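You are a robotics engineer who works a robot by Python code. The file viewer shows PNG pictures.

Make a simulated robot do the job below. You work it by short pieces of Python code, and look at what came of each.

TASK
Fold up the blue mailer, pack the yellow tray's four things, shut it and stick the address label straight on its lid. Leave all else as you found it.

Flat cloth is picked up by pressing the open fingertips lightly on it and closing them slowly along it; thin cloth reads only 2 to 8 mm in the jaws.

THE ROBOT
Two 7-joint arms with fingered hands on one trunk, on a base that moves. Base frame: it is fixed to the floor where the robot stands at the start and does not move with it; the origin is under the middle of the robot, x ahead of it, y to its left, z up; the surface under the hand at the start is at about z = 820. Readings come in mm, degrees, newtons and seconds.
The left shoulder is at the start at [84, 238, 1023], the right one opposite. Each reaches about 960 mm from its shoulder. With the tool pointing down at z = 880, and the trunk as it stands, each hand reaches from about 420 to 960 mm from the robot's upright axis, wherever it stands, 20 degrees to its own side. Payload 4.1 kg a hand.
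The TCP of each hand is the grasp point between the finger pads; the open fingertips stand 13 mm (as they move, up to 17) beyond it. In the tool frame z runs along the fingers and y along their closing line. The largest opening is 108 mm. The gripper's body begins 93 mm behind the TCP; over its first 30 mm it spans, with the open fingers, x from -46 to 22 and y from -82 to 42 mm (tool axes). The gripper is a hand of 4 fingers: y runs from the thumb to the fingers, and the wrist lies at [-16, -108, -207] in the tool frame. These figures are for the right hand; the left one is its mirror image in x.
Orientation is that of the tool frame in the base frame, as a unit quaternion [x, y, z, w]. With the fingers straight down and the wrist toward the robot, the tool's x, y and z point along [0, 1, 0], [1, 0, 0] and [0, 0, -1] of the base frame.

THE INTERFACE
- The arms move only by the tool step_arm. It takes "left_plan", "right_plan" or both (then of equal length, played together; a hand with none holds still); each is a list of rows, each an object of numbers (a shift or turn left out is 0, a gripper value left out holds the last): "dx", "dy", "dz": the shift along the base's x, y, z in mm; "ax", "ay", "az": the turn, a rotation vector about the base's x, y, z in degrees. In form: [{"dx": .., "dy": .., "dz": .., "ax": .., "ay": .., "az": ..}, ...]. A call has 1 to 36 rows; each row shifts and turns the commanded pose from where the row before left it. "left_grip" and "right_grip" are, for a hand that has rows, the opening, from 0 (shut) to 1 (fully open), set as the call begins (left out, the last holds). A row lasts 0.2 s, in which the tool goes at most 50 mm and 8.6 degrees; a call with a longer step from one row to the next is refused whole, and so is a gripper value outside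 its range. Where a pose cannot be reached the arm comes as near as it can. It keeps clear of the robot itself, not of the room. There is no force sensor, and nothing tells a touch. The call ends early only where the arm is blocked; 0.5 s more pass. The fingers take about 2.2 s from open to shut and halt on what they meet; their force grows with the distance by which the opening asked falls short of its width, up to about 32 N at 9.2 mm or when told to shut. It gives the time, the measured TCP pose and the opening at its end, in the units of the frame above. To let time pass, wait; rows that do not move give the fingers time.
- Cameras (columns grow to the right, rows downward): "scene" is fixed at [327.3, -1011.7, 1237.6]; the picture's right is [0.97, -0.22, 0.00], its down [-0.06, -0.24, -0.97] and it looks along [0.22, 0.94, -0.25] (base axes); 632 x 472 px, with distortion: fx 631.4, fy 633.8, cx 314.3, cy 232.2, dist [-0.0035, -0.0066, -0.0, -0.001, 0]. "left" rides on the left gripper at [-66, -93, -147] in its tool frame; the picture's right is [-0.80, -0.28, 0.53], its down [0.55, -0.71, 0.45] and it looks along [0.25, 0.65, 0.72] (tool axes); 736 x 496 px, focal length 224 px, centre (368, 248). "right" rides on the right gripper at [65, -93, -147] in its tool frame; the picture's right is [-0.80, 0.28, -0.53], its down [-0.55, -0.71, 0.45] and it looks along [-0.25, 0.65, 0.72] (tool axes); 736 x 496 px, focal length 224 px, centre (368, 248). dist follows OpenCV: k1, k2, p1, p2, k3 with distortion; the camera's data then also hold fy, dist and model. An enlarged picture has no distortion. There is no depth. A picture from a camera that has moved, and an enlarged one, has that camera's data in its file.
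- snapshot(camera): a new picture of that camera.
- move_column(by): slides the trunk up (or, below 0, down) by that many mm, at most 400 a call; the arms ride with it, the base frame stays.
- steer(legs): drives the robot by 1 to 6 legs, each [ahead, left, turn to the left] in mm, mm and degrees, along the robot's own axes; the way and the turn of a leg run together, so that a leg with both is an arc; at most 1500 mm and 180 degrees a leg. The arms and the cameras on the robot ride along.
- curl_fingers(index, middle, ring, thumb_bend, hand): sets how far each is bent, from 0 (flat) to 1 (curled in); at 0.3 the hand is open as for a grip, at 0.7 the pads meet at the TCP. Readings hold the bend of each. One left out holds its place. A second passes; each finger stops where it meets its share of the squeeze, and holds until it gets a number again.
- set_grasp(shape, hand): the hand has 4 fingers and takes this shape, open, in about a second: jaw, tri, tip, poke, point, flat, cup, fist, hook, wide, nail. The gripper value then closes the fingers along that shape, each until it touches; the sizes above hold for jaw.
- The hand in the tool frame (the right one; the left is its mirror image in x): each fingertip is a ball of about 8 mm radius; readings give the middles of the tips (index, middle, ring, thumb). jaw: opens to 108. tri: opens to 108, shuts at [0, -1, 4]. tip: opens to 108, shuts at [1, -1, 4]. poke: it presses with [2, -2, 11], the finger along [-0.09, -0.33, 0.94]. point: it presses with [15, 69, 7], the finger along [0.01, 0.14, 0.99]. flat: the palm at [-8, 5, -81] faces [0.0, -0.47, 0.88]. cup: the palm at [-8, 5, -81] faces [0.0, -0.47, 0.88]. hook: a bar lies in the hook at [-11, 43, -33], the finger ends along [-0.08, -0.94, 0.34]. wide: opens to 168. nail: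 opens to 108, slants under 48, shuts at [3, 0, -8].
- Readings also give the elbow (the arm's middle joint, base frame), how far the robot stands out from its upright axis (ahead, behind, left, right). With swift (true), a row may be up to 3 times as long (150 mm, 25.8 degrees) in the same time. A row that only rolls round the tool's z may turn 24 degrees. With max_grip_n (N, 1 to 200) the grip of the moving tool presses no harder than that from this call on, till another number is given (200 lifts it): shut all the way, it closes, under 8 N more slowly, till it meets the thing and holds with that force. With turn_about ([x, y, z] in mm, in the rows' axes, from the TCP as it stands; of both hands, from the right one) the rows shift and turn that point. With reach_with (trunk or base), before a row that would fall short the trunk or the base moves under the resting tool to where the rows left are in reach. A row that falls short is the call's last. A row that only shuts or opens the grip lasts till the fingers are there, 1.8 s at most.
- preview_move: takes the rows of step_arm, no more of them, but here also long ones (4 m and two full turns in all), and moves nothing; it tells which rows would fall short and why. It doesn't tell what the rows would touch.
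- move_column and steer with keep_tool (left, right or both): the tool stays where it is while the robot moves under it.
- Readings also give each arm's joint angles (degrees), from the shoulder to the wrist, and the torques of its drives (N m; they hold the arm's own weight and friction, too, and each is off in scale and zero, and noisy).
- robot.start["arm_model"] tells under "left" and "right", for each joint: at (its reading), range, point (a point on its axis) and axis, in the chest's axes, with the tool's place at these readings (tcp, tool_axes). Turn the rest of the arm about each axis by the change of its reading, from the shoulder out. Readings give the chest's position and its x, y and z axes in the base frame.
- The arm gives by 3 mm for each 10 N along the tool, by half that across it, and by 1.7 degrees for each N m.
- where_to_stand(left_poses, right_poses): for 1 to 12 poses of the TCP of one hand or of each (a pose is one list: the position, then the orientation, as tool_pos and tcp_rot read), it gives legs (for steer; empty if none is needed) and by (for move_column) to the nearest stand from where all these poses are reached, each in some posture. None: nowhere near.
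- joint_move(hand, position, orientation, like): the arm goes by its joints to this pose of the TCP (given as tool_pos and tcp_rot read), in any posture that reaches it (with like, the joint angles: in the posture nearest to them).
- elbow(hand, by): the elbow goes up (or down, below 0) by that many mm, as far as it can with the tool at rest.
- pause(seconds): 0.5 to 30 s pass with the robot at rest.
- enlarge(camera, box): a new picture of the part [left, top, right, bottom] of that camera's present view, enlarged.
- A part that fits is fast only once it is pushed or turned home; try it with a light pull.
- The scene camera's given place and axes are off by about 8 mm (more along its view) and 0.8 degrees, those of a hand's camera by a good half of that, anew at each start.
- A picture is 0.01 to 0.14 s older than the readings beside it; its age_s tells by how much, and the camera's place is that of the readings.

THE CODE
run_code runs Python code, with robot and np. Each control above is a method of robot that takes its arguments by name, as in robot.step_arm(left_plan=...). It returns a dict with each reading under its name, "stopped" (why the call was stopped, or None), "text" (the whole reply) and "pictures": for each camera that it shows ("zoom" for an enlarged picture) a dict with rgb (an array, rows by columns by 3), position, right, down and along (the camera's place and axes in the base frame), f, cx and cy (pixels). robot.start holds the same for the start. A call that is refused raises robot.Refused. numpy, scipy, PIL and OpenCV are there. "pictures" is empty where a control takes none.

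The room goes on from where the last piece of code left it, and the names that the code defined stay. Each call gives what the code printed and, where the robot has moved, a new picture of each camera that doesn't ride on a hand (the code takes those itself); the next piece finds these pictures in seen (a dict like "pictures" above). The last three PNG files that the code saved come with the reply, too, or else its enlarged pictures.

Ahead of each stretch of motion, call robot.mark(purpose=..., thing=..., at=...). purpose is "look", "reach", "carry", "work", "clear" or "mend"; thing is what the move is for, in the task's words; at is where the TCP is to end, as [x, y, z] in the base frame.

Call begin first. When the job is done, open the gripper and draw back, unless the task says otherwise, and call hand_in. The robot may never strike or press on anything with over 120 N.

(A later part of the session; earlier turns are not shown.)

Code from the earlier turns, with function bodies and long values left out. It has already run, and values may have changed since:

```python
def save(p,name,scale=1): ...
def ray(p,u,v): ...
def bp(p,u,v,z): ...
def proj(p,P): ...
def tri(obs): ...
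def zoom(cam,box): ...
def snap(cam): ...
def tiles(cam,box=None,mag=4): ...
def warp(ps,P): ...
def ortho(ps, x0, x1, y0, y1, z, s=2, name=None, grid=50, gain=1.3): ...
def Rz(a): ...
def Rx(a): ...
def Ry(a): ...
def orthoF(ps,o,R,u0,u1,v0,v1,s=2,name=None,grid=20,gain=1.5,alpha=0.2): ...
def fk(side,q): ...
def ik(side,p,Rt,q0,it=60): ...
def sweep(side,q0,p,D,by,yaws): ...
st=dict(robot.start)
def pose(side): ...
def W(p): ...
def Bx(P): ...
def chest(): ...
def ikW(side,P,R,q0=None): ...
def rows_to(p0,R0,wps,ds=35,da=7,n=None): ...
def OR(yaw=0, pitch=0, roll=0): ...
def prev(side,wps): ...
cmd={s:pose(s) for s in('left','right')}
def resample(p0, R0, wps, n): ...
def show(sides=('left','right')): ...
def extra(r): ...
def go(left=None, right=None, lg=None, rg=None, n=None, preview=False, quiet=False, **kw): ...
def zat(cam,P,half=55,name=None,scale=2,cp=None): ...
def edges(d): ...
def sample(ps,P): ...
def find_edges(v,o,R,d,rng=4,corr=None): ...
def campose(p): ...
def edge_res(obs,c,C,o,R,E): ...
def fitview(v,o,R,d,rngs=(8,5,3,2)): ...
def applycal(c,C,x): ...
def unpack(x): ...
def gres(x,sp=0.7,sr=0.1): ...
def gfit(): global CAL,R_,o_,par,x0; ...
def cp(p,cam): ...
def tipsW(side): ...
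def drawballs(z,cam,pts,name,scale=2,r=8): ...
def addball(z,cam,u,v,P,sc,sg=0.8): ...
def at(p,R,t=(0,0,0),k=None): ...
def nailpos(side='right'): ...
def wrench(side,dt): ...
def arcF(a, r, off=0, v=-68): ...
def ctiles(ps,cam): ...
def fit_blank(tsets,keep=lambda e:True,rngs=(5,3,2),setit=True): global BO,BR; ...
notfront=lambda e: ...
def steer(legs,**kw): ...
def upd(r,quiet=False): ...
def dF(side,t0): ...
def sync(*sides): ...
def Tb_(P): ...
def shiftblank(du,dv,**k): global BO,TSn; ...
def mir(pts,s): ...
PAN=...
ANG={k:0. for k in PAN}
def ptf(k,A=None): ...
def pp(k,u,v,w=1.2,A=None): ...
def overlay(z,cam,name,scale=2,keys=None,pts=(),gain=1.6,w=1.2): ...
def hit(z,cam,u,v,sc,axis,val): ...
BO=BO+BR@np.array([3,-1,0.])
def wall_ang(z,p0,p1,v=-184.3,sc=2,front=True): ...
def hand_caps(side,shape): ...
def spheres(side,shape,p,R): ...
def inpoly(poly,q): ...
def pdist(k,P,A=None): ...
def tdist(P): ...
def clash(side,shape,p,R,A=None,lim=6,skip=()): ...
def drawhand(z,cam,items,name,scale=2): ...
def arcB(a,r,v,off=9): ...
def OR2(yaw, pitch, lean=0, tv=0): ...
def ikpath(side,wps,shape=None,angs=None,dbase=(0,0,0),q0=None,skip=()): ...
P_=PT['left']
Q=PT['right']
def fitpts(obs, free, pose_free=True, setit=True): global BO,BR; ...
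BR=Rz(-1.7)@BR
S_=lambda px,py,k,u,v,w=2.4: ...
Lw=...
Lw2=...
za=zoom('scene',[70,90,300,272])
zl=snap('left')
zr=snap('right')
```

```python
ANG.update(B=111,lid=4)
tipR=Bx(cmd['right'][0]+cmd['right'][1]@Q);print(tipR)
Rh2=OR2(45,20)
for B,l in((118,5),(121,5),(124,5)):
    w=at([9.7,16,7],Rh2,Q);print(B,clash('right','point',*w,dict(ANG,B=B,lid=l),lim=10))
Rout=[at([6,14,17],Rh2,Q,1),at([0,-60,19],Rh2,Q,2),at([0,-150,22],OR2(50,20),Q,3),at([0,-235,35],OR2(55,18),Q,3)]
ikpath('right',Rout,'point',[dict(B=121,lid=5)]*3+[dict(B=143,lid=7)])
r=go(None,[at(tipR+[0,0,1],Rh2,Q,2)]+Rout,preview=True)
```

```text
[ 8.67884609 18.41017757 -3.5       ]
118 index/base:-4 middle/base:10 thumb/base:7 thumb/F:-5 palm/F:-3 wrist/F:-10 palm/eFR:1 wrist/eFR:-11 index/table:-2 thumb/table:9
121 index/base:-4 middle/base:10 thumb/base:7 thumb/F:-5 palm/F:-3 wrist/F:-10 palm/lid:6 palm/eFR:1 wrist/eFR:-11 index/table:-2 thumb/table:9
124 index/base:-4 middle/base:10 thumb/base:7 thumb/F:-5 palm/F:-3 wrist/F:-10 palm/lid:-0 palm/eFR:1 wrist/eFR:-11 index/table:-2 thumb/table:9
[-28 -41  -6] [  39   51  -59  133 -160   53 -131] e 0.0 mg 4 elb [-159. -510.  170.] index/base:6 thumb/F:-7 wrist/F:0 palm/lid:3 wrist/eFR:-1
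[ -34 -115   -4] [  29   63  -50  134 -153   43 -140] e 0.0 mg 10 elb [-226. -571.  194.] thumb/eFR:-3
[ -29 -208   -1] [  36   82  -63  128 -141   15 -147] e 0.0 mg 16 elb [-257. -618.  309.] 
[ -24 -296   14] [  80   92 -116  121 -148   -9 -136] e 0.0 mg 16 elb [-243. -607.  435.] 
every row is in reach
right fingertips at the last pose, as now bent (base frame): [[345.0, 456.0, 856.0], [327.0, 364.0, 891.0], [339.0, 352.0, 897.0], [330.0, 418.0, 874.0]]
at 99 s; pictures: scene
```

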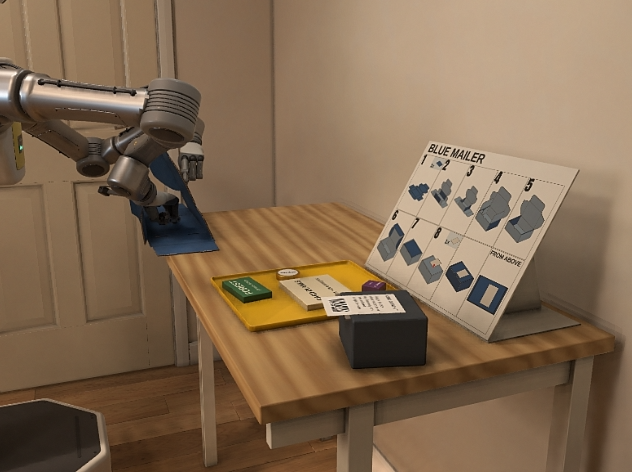

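```python
def mind(side,shape,p,R,A,keys):
    S=spheres(side,shape,p,R);P=np.array([s[0] for s in S]);r=np.array([s[1] for s in S])
    return min((pdist(k,P,A)-r).min() for k in keys)
A=dict(ANG,B=121,lid=5)
for yaw in(45,55,65):
  for pit in(12,16,20):
    o=[]
    for tip in([9.7,16,7],[9.7,16,15],[5,-40,15],[5,-100,15],[5,-160,18]):
        w=at(tip,OR2(yaw,pit),Q);o.append((round(mind('right','point',*w,A,['F','eFR'])),round(mind('right','point',*w,A,['B','lid','dR','eBR','T']))))
    print(yaw,pit,o)
```

```text
45 12 [(5, -6), (9, -11), (6, -7), (19, -2), (43, 29)]
45 16 [(-2, 0), (2, -5), (1, -1), (15, 5), (43, 34)]
45 20 [(-11, 6), (-4, 1), (-4, 5), (10, 12), (42, 35)]
55 12 [(19, -17), (23, -18), (23, -18), (34, -5), (58, 29)]
55 16 [(10, -11), (16, -16), (19, -12), (31, 1), (58, 32)]
55 20 [(-1, -6), (5, -11), (15, -7), (28, 8), (58, 34)]
65 12 [(38, -36), (40, -40), (40, -18), (50, -11), (72, 29)]
65 16 [(29, -23), (35, -28), (38, -17), (48, -4), (72, 30)]
65 20 [(20, -18), (26, -17), (35, -17), (47, 3), (72, 32)]
at 99 s; pictures: none, as the robot has not moved
```

```python
Rh2=OR2(45,16)
robot.mark(purpose='work',thing='blue mailer back wall',at=(W(arcB(147,89,62))-OR2(-90,12,-6)@P_).round().tolist())
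Rw=[at(tipR+[0,0,1],Rh2,Q,2),at([7,15,13],Rh2,Q,1),at([3,-50,14],Rh2,Q,2),at([0,-140,17],OR2(48,17),Q,2),at([0,-225,30],OR2(53,17),Q,2)]
Lw=[at(arcB(123,90,63),OR2(-92,14,2),P_,2),at(arcB(124,89,63),OR2(-92,14,2),P_,1),at(arcB(125,89,63),OR2(-92,14,1),P_,2),at(arcB(127,89,63),OR2(-91,13,0),P_,2),at(arcB(132,89,62),OR2(-91,13,-2),P_,2)]
r=go(Lw,Rw,preview=True)
if 'every row is in reach' in r['text']:
    r=go(Lw,Rw);print(st['left_fingertips'][0])
    ANG.update(B=128,lid=5)
    za=zoom('scene',[70,110,270,272]);overlay(za,'scene','z1.png',2.3)
    zr=snap('right');overlay(zr,'right','z3.png',1.6,gain=1.5)
```

```text
every row is in reach
left fingertips at the last pose, as now bent (base frame): [[328.0, 753.0, 894.0], [342.0, 843.0, 937.0], [358.0, 849.0, 944.0], [327.0, 793.0, 915.0]]
right fingertips at the last pose, as now bent (base frame): [[344.0, 466.0, 851.0], [323.0, 375.0, 887.0], [334.0, 363.0, 893.0], [328.0, 428.0, 870.0]]
  >> left joints allow a turn about the tool's z of: [170.0, -110.0]
  >> right joints allow a turn about the tool's z of: [0.0, -50.0]
left box [ 40.2 127.4  61.8] err [-0.2  0.4  2.7] [-0.7 -0.2  0. ] w 0.0 q [29, 44, -21, 120, 92, -78, -38]
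   tips [[23.7, 61.0, 77.6], [49.9, 149.3, 119.8], [65.3, 152.9, 126.8], [26.8, 101.0, 97.7]]
right box [ -25.8 -286.6    9.3] err [ 0.5 -1.1 -1.3] [ 0.   0.  -0.1] w 103.7 q [76, 92, -112, 122, -136, -6, -148]
   tips [[1.5, -226.1, 29.0], [-33.1, -313.5, 65.3], [-22.7, -328.0, 71.0], [-21.0, -261.5, 47.9]]
[-14.8, 68.7, -0.1]
at 102 s; pictures: scene, z1.png, z3.png
```

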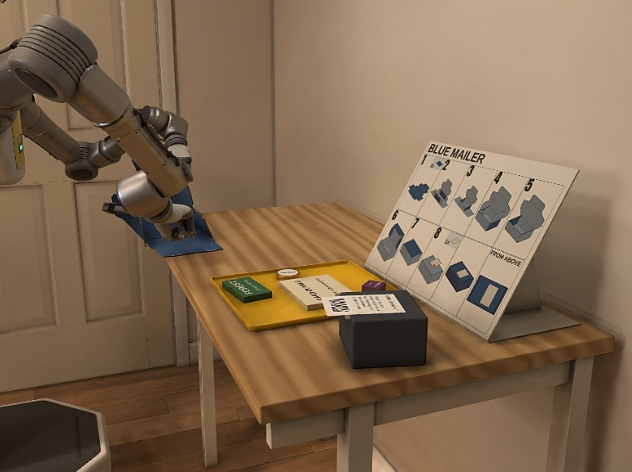

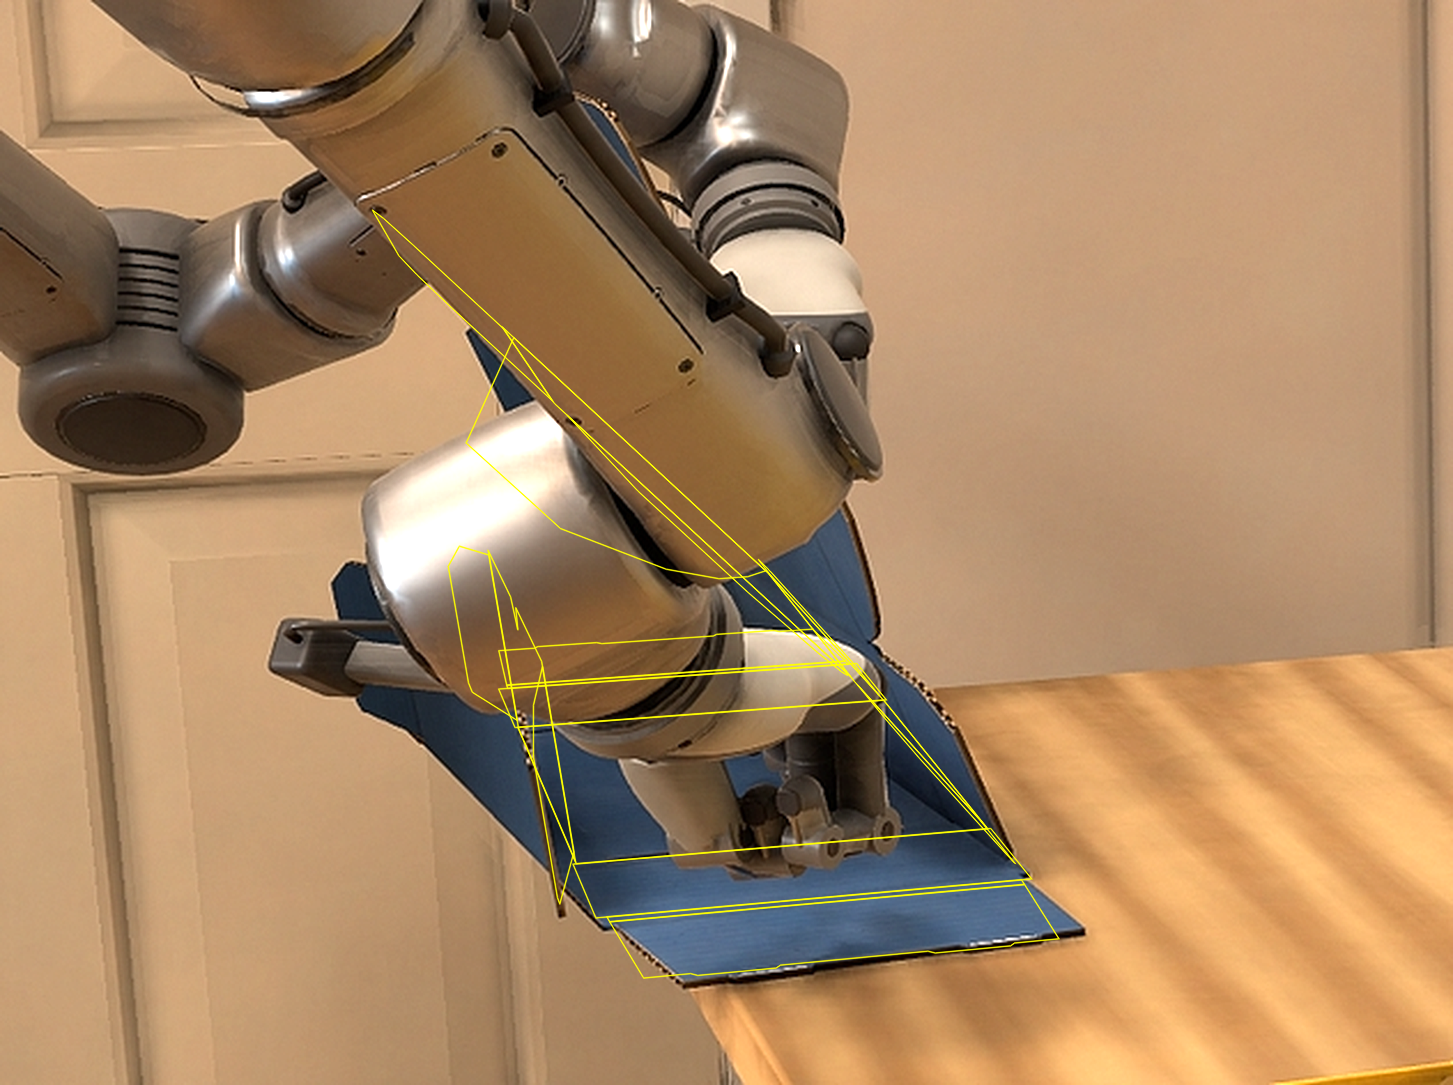

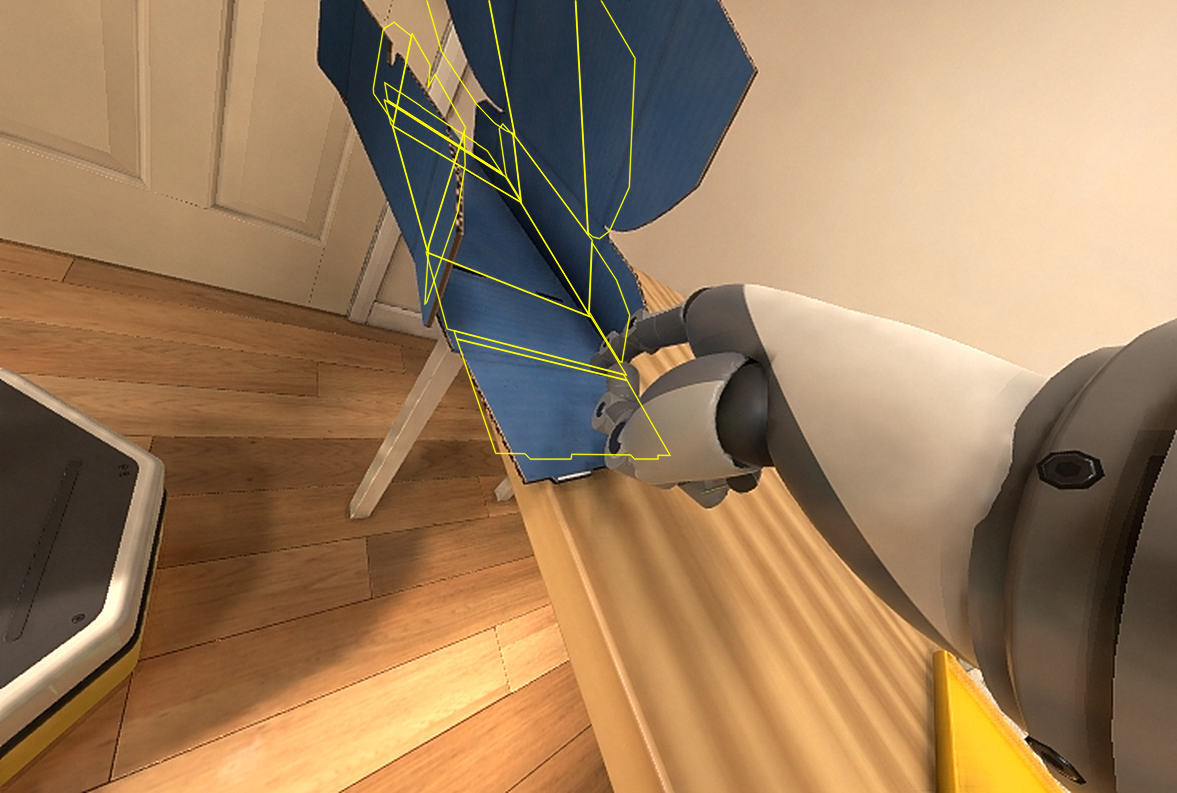

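```python
R_o=lambda px,py,k,u,v,w=1.2:(zr,'right',1.6,px,py,k,u,v,w)
BR=Rz(7)@BR
fitpts([S_(685,984,'IR',-70.5,-273.8),S_(1084,929,'IR',70.5,-273.8),S_(561,912,'eFR',-82,-183,1.2),S_(531,765,'eFR',-135.2,-184.3,1.2),S_(361,705,'eFL',-82,183,1.2),S_(333,583,'eFL',-135.2,184.3,1.2),S_(957,727,'eBR',135.2,-184.3,1.2),
 R_o(526,482,'IR',-70.5,-273.8),R_o(430,323,'eFR',-82,-183),R_o(462,232,'eFR',-135.2,-184.3),R_o(755,70,'dR',271.8,-171.9),R_o(697,187,'dR',219,-171.9),R_o(320,60,'eFL',-82,183),R_o(393,65,'F',-142,0)],['B','lid','F','eFR','eFL'])
overlay(zr,'right','z3.png',1.6,gain=1.5)
zl=snap('left');overlay(zl,'left','z2.png',1.6,gain=1.5)
overlay(za,'scene','z1.png',2.3)
show();print(Tb_(BO),np.degrees(np.arctan2(BR[1,0],BR[0,0])))
```

```text
shift [-25.5  -3.8   0.5] {'B': 109.9, 'lid': 3.0, 'F': 83.2, 'eFR': -10.2, 'eFL': -9.6} res [0.7 0.3 0.5 1.6 0.4 0.4 0.7 0.9 0.4 0.3 0.3 1.1 0.9 0.8]
left box [ 82.1 124.6  61.8] err [-0.2  0.4  2.7] [-0.8 -0.1  0. ] w 0.0 q [29, 44, -21, 120, 92, -78, -38]
   tips [[57.0, 60.9, 77.6], [94.5, 145.0, 119.8], [110.3, 146.6, 126.8], [65.3, 100.2, 97.7]]
right box [ -37.5 -277.2    9.3] err [ 0.4 -1.1 -1.3] [ 0.   0.  -0.1] w 103.7 q [76, 92, -112, 122, -136, -6, -148]
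   tips [[-2.5, -220.8, 29.0], [-48.3, -302.9, 65.3], [-39.9, -318.7, 71.0], [-29.5, -252.9, 47.9]]
[-160.7348905   173.77035928    0.        ] 15.205963012611404
at 102 s; pictures: z3.png, z2.png, z1.png
```

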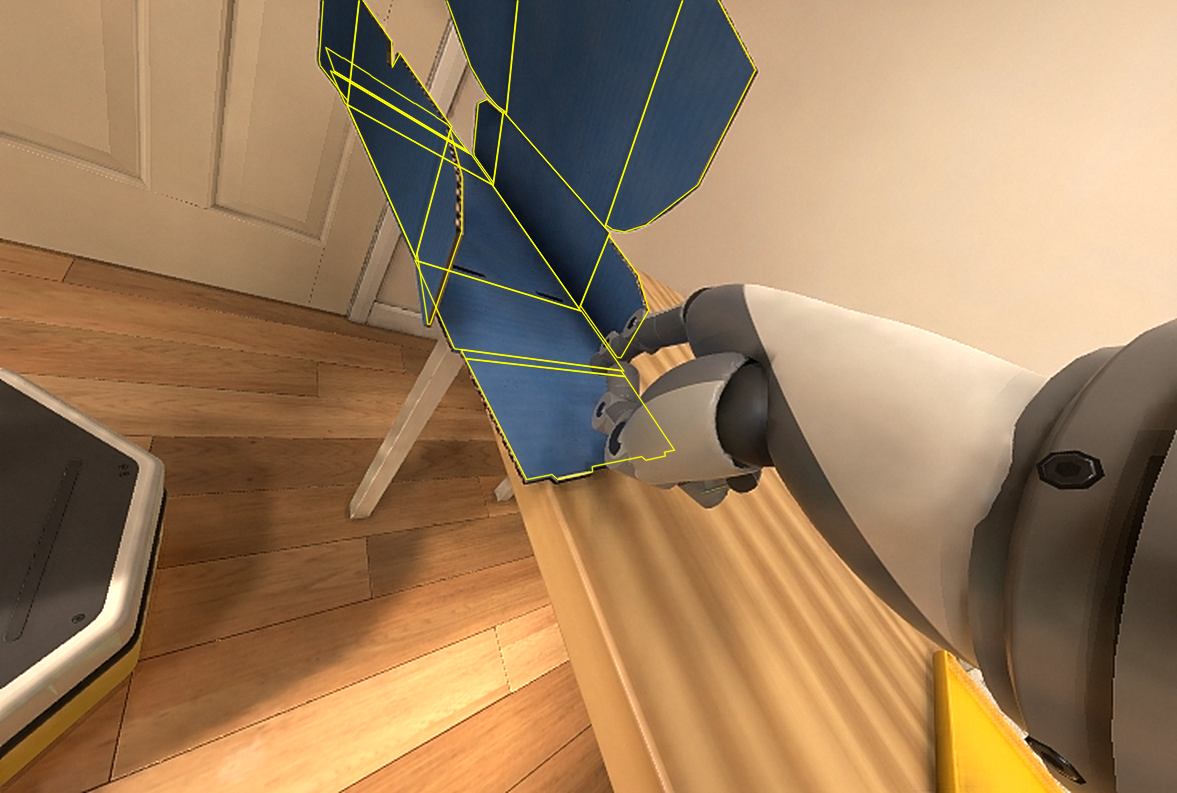

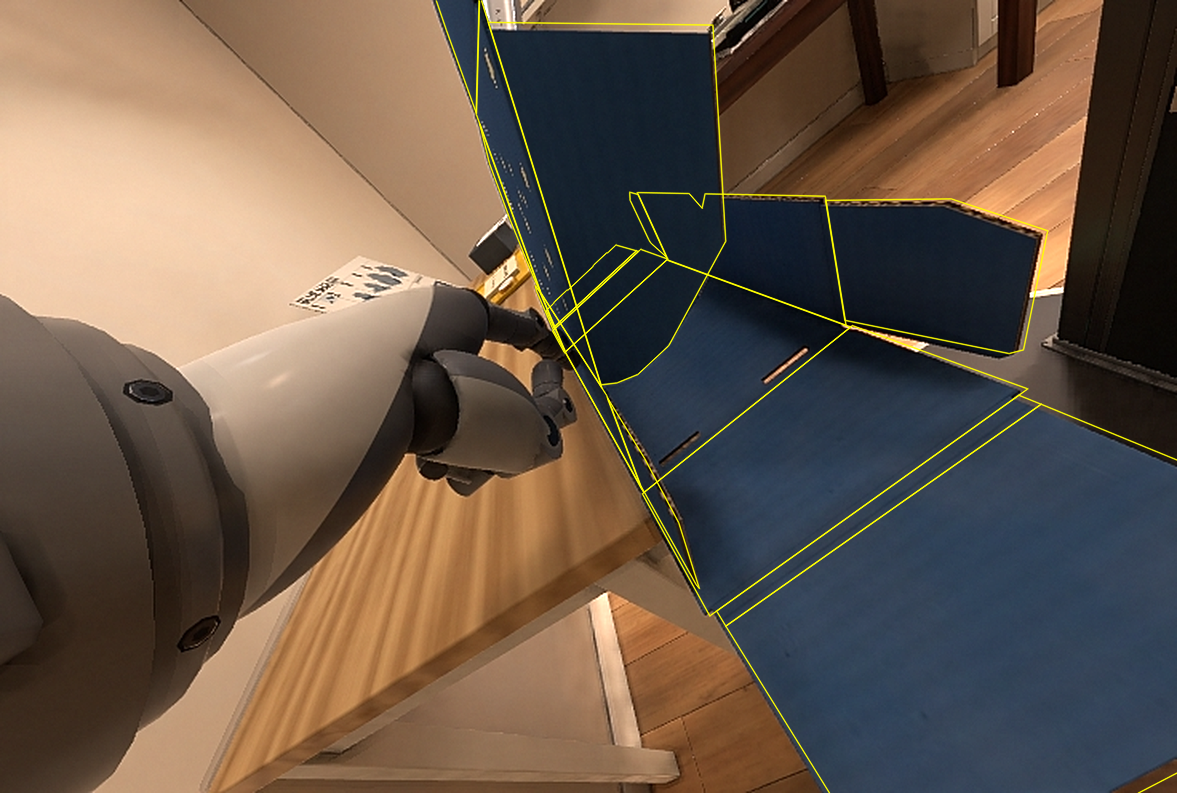

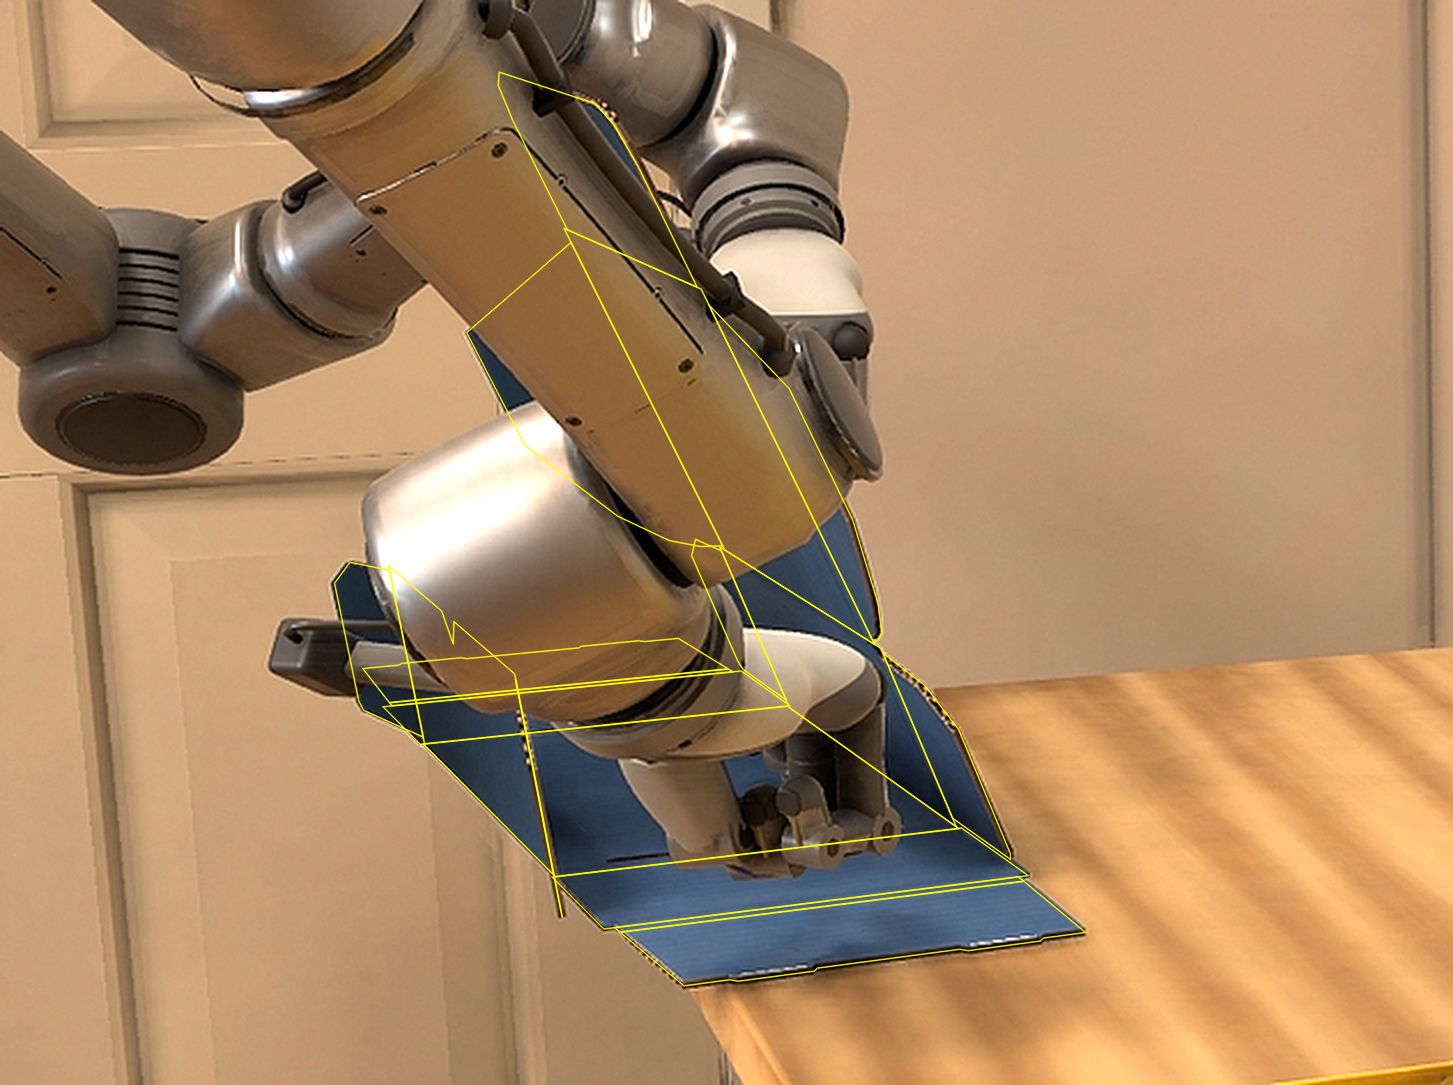

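```python
import inspect
print(ANG, BO, BR)
show()
```

```text
{'base': 0.0, 'F': 83.21462214943897, 'B': 109.91730232827231, 'lid': 3.0315304072363367, 'T': 0.0, 'eFL': -9.590789536688545, 'eBL': 0.0, 'SL': 0.0, 'sL': 0.0, 'IL': 0.0, 'dL': 44.98314203983462, 'eFR': -10.17732922351, 'eBR': 0.0, 'SR': 0.0, 'sR': 0.0, 'IR': 0.0, 'dR': 0.0} [289.27748646 678.99919088 820.5       ] [[ 0.9649892  -0.26228961  0.        ]
 [ 0.26228961  0.9649892   0.        ]
 [ 0.          0.          1.        ]]
left box [ 82.1 124.6  61.8] err [-0.2  0.4  2.7] [-0.8 -0.1  0. ] w 0.0 q [29, 44, -21, 120, 92, -78, -38]
   tips [[57.0, 60.9, 77.6], [94.5, 145.0, 119.8], [110.3, 146.6, 126.8], [65.3, 100.2, 97.7]]
right box [ -37.5 -277.2    9.3] err [ 0.4 -1.1 -1.3] [ 0.   0.  -0.1] w 103.7 q [76, 92, -112, 122, -136, -6, -148]
   tips [[-2.5, -220.8, 29.0], [-48.3, -302.9, 65.3], [-39.9, -318.7, 71.0], [-29.5, -252.9, 47.9]]
at 102 s; pictures: none, as the robot has not moved
```

```python
S0=snap('scene')
za=zat('scene',W([0,0,60]),half=75)
overlay(za,'scene','a.png',scale=2.0)
zl=snap('left');overlay(zl,'left','l.png',scale=1.6,gain=1.2)
zr=snap('right');overlay(zr,'right','r.png',scale=1.6,gain=1.2)
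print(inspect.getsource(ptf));print(PAN)
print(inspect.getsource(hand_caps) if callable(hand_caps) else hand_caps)
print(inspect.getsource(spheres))
print(st.keys())
```

```text
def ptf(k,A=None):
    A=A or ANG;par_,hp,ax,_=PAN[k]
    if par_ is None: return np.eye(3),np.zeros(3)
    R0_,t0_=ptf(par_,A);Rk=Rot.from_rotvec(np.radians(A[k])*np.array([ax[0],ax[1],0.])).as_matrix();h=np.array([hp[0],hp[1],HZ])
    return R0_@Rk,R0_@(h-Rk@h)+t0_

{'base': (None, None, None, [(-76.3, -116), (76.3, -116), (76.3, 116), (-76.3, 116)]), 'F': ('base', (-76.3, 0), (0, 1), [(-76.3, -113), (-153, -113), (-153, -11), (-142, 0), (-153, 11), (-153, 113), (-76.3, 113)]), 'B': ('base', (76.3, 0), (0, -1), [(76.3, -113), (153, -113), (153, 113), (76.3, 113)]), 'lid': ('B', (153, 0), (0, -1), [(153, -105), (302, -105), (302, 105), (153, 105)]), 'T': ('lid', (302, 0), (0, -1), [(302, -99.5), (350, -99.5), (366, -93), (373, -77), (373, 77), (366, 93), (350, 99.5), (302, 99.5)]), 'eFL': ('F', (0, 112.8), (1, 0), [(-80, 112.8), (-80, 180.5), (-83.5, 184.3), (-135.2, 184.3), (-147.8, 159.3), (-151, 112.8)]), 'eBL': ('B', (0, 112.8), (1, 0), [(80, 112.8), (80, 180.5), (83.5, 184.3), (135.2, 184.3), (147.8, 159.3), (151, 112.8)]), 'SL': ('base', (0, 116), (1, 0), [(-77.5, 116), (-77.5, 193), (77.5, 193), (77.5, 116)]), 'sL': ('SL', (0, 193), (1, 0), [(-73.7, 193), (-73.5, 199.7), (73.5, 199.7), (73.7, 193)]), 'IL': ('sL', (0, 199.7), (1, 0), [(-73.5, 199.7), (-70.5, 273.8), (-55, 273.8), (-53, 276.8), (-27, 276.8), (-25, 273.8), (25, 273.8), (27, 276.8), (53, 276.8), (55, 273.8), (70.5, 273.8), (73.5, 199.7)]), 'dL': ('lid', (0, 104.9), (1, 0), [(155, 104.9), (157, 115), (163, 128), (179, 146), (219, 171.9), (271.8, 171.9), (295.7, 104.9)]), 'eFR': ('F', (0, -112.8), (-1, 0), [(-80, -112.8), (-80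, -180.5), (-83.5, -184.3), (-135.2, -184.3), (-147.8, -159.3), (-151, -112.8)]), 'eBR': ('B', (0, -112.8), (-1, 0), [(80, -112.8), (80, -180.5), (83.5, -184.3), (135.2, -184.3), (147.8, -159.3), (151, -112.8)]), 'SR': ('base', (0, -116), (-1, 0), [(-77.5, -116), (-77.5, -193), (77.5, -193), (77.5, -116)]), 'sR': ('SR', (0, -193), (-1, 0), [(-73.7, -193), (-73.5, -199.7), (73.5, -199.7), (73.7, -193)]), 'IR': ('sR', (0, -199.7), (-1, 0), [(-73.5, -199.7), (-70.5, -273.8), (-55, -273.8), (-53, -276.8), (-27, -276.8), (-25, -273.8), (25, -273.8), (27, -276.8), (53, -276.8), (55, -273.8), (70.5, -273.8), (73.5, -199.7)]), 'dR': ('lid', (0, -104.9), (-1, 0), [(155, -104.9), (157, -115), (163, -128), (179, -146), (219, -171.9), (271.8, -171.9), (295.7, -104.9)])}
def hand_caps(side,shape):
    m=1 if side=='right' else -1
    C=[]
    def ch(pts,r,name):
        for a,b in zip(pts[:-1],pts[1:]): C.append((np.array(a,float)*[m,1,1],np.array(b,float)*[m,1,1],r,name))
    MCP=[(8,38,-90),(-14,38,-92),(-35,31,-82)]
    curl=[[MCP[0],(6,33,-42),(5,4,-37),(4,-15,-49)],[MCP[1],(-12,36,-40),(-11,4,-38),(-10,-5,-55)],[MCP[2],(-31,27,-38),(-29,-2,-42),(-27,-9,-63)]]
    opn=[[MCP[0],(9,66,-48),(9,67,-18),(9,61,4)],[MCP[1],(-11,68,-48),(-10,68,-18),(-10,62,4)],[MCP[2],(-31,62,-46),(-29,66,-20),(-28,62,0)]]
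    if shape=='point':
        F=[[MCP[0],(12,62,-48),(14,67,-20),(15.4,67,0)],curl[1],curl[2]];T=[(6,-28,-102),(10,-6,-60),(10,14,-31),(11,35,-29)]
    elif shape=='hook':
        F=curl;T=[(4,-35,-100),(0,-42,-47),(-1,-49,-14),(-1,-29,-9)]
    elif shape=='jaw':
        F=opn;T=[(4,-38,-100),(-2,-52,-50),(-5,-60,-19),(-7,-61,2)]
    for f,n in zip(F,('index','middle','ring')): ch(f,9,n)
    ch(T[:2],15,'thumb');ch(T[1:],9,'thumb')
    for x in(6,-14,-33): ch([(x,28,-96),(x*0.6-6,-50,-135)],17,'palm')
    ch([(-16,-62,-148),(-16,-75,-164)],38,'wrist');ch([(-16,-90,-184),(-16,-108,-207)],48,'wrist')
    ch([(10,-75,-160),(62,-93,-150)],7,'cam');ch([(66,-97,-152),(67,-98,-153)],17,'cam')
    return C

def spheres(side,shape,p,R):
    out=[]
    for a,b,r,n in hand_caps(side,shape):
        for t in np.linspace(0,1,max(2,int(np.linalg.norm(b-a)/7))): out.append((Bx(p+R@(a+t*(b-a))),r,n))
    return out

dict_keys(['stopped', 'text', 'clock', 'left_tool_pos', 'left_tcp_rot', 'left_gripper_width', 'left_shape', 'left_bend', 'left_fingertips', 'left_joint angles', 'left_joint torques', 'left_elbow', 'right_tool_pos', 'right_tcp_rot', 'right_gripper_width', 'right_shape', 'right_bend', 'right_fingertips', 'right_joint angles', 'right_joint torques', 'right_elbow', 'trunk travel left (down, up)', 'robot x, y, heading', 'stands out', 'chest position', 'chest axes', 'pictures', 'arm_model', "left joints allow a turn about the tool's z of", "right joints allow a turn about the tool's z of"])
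at 102 s; pictures: a.png, l.png, r.png
```

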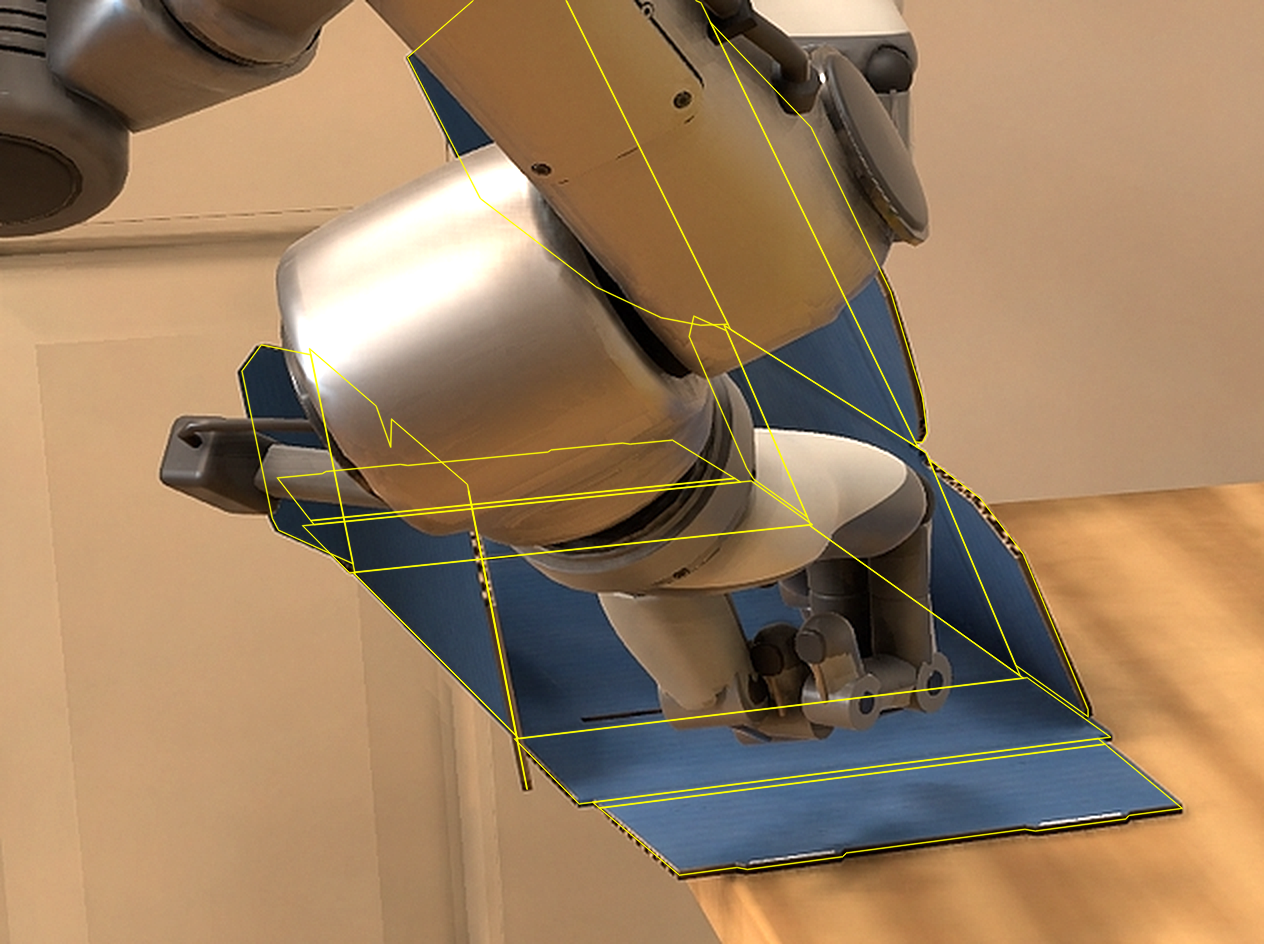

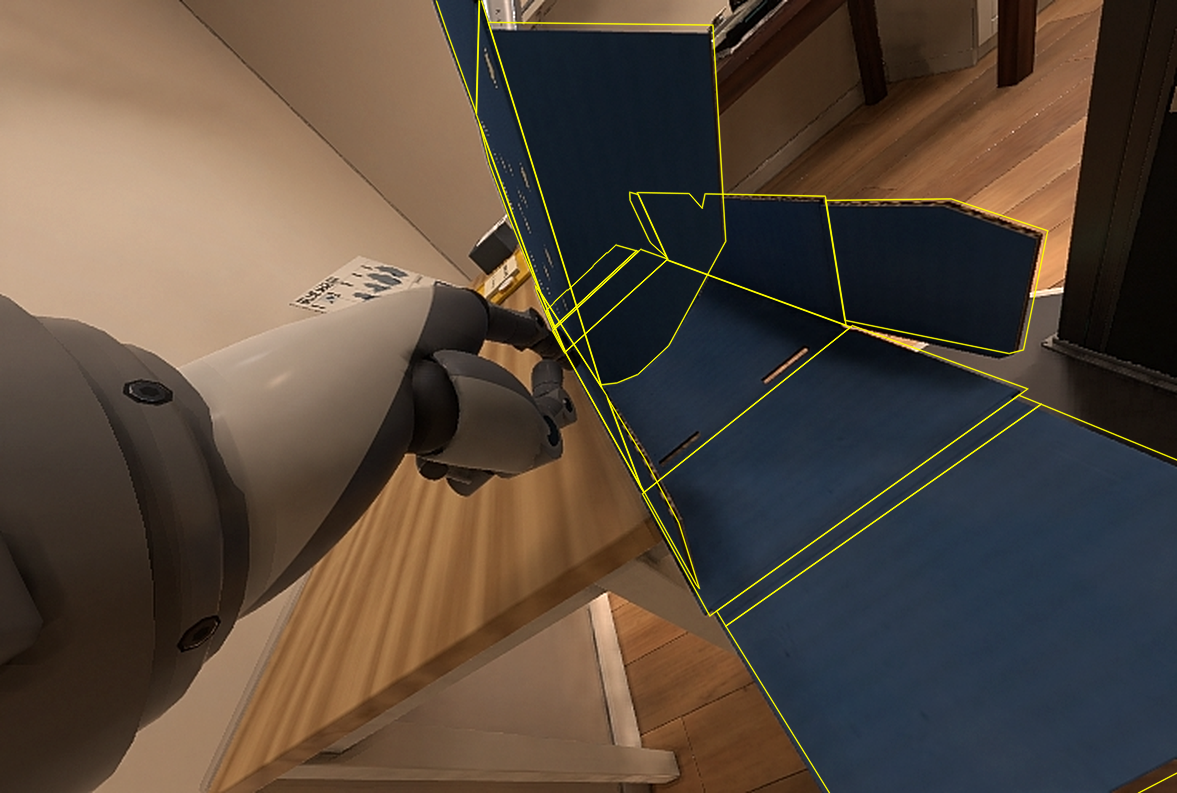

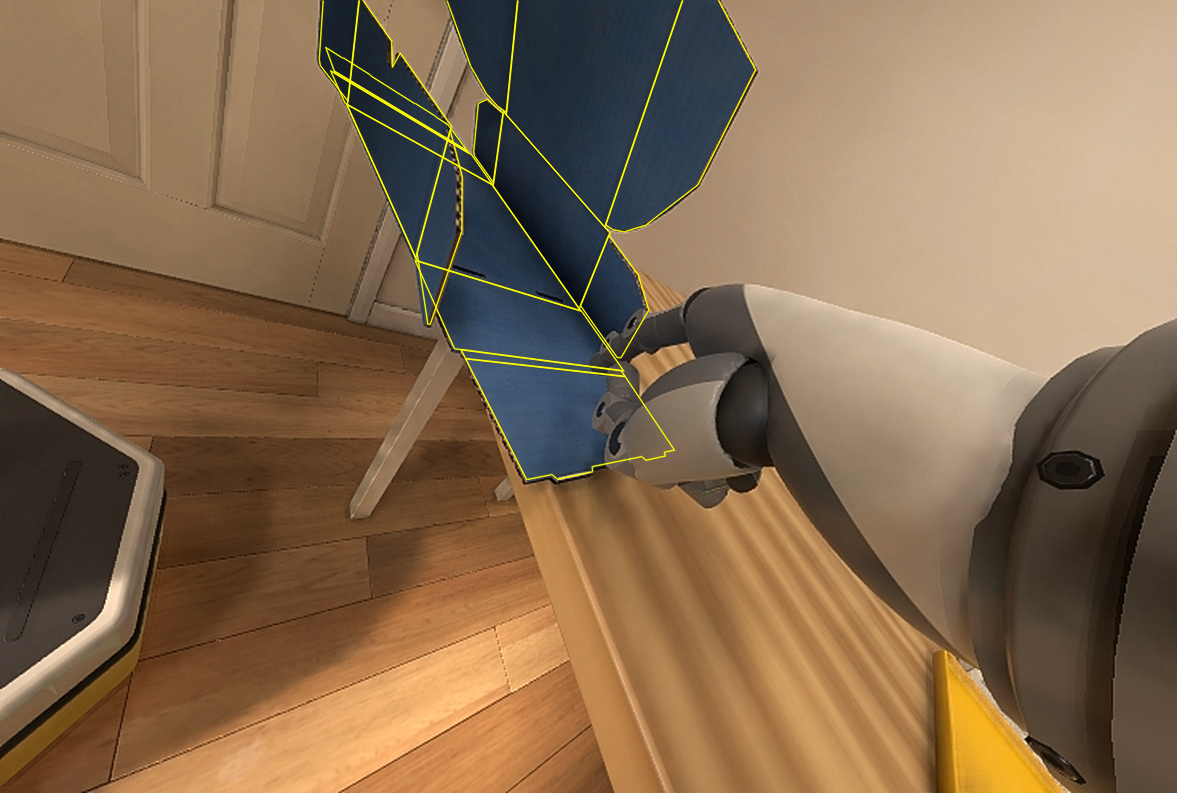

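```python
print([ (v, round(float(-189-Tb_(W([0,v,0]))[0]),1)) for v in (-274,-221,-116,0,61,116)])
pL,RL=pose('left');pR,RR=pose('right')
PL=np.array([-15.4,67,0.2]);PR=np.array([15.4,67,0.2])
print(Bx(pL+RL@PL),Bx(pR+RR@PR),Bx(cmd['left'][0]+cmd['left'][1]@PL),Bx(cmd['right'][0]+cmd['right'][1]@PR))
print(arcB(110,78,61))
RLc=cmd['left'][1];RRc=cmd['right'][1]
wps=[at(arcB(a,r,60),RLc,PL) for a,r in [(118,76),(126,74),(134,72),(141,71),(146,71),(120,71),(100,71),(80,71)]]
ikpath('left',wps,'point',[{'B':a} for a in (118,126,134,141,146,120,100,80)])
ikpath('right',[at([25,-221,-3],RRc,PR)],'point',[{'B':146}])
A=dict(ANG);A['B']=146
print([pp('dL',u,v,1.2,A).round() for u,v in PAN['dL'][3]]);print([pp('eFL',u,v,1.2,A).round() for u,v in PAN['eFL'][3]])
print(robot.start['arm_model']['left'].keys() if isinstance(robot.start['arm_model']['left'],dict) else robot.start['arm_model']['left'])
print(st['stands out'],st['trunk travel left (down, up)'],st['chest position'])
```

```text
[(-274, -57.2), (-221, -51.6), (-116, -40.5), (0, -28.3), (61, -21.8), (116, -16.0)]
[56.67321166 62.56253457 76.88336646] [  -3.39073688 -220.71958855   28.71252159] [56.87271458 61.96265582 73.36206492] [  -3.89933066 -219.50668459   30.        ]
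[np.float64(58.07966240767101), 61, np.float64(77.57420571123188)]
[ 74 122  58] [ 37  56 -36 121  98 -62 -38] e 0.0 mg 23 elb [-114.  532.  194.] index/B:-1 index/lid:-1
[ 65 122  52] [ 37  58 -39 122  98 -59 -38] e 0.0 mg 22 elb [-116.  539.  203.] index/B:-1 index/lid:-1
[ 58 122  45] [ 37  58 -40 124  97 -58 -38] e 0.0 mg 20 elb [-120.  542.  203.] index/B:-1 index/lid:0
[ 52 122  39] [ 36  59 -41 124  96 -57 -38] e 0.0 mg 20 elb [-124.  544.  201.] index/B:-1 index/lid:1
[ 48 122  34] [ 35  59 -41 125  95 -56 -38] e 0.0 mg 19 elb [-127.  545.  199.] index/B:-1 index/lid:1
[ 74 122  53] [ 38  58 -40 121  99 -59 -39] e 0.0 mg 23 elb [-112.  536.  206.] index/B:-1 index/lid:0
[ 98 122  58] [ 40  56 -39 116 100 -62 -41] e 0.0 mg 28 elb [-100.  525.  205.] index/B:-1 index/lid:0
[123 122  55] [ 42  53 -38 111 101 -64 -44] e 0.0 mg 33 elb [-89. 511. 200.] index/B:-1 index/lid:-3 thumb/lid:5 palm/lid:0 index/dL:0 palm/dL:1
[  -9 -278  -22] [  69   85 -105  116 -143   -5 -141] e 0.0 mg 21 elb [-267. -565.  394.] index/IR:-6 thumb/IR:-0 index/table:-12 thumb/table:2
[array([ 11., 105.,  45.]), array([  6., 112.,  40.]), array([ -4., 121.,  35.]), array([-25., 134.,  33.]), array([-68., 152.,  37.]), array([-114.,  152.,   65.]), array([-110.,  105.,  118.])]
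[array([-77., 113.,   5.]), array([-88., 180.,   4.]), array([-89., 183.,   7.]), array([-95., 183.,  58.]), array([-92., 159.,  71.]), array([-85., 113.,  75.])]
dict_keys(['at', 'range', 'point', 'axis', 'slides', 'tcp', 'tool_axes'])
[591.0, 289.0, 562.0, 675.0] [-673.0, 267.0] [-156.6, 601.3, 1165.1]
at 102 s; pictures: none, as the robot has not moved
```

```python
robot.mark(purpose='work',thing='blue mailer: hold it down, fold the back wall up',at=list(at(arcB(141,71,60),RLc,PL)[0]))
go(right=[at([22,-221,12],RRc,PR,2),at([25,-221,-3],RRc,PR,2)])
go(left=[at(arcB(a,r,60),RLc,PL,2) for a,r in [(118,76),(126,74),(134,72),(141,71)]])
def tipb(side,pt):
    p,R=pose(side);return Bx(p+R@pt).round(1)
print(tipb('left',PL),tipb('right',PR))
ANG['B']=141
S0=snap('scene')
za=zat('scene',W([-20,0,60]),half=85)
overlay(za,'scene','a.png',scale=2.0)
zl=snap('left');overlay(zl,'left','l.png',scale=1.6,gain=1.2)
zr=snap('right');overlay(zr,'right','r.png',scale=1.6,gain=1.2)
```

```text
>> right joints allow a turn about the tool's z of: [0.0, -60.0]
right box [ -10.3 -278.2  -17.5] err [-1.3 -0.7  4.9] [ 1.1 -0.7 -0.1] w 0.0 q [69, 86, -107, 115, -136, -9, -149]
   tips [[26.9, -218.5, 9.0], [-21.8, -305.0, 37.8], [-13.5, -320.9, 43.4], [-2.9, -254.7, 21.6]]
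  >> left joints allow a turn about the tool's z of: [180.0, -110.0]
left box [ 53.  122.6  39.1] err [0.8 0.3 0.5] [-0.4  0.1  0.2] w 104.0 q [25, 44, -23, 125, 88, -76, -37]
   tips [[28.2, 58.7, 54.6], [65.6, 142.6, 97.2], [81.3, 144.2, 104.1], [36.5, 97.8, 74.9]]
[27.9 60.3 53.8] [  25.6 -220.     5.6]
at 105 s; pictures: scene, a.png, l.png, r.png
```

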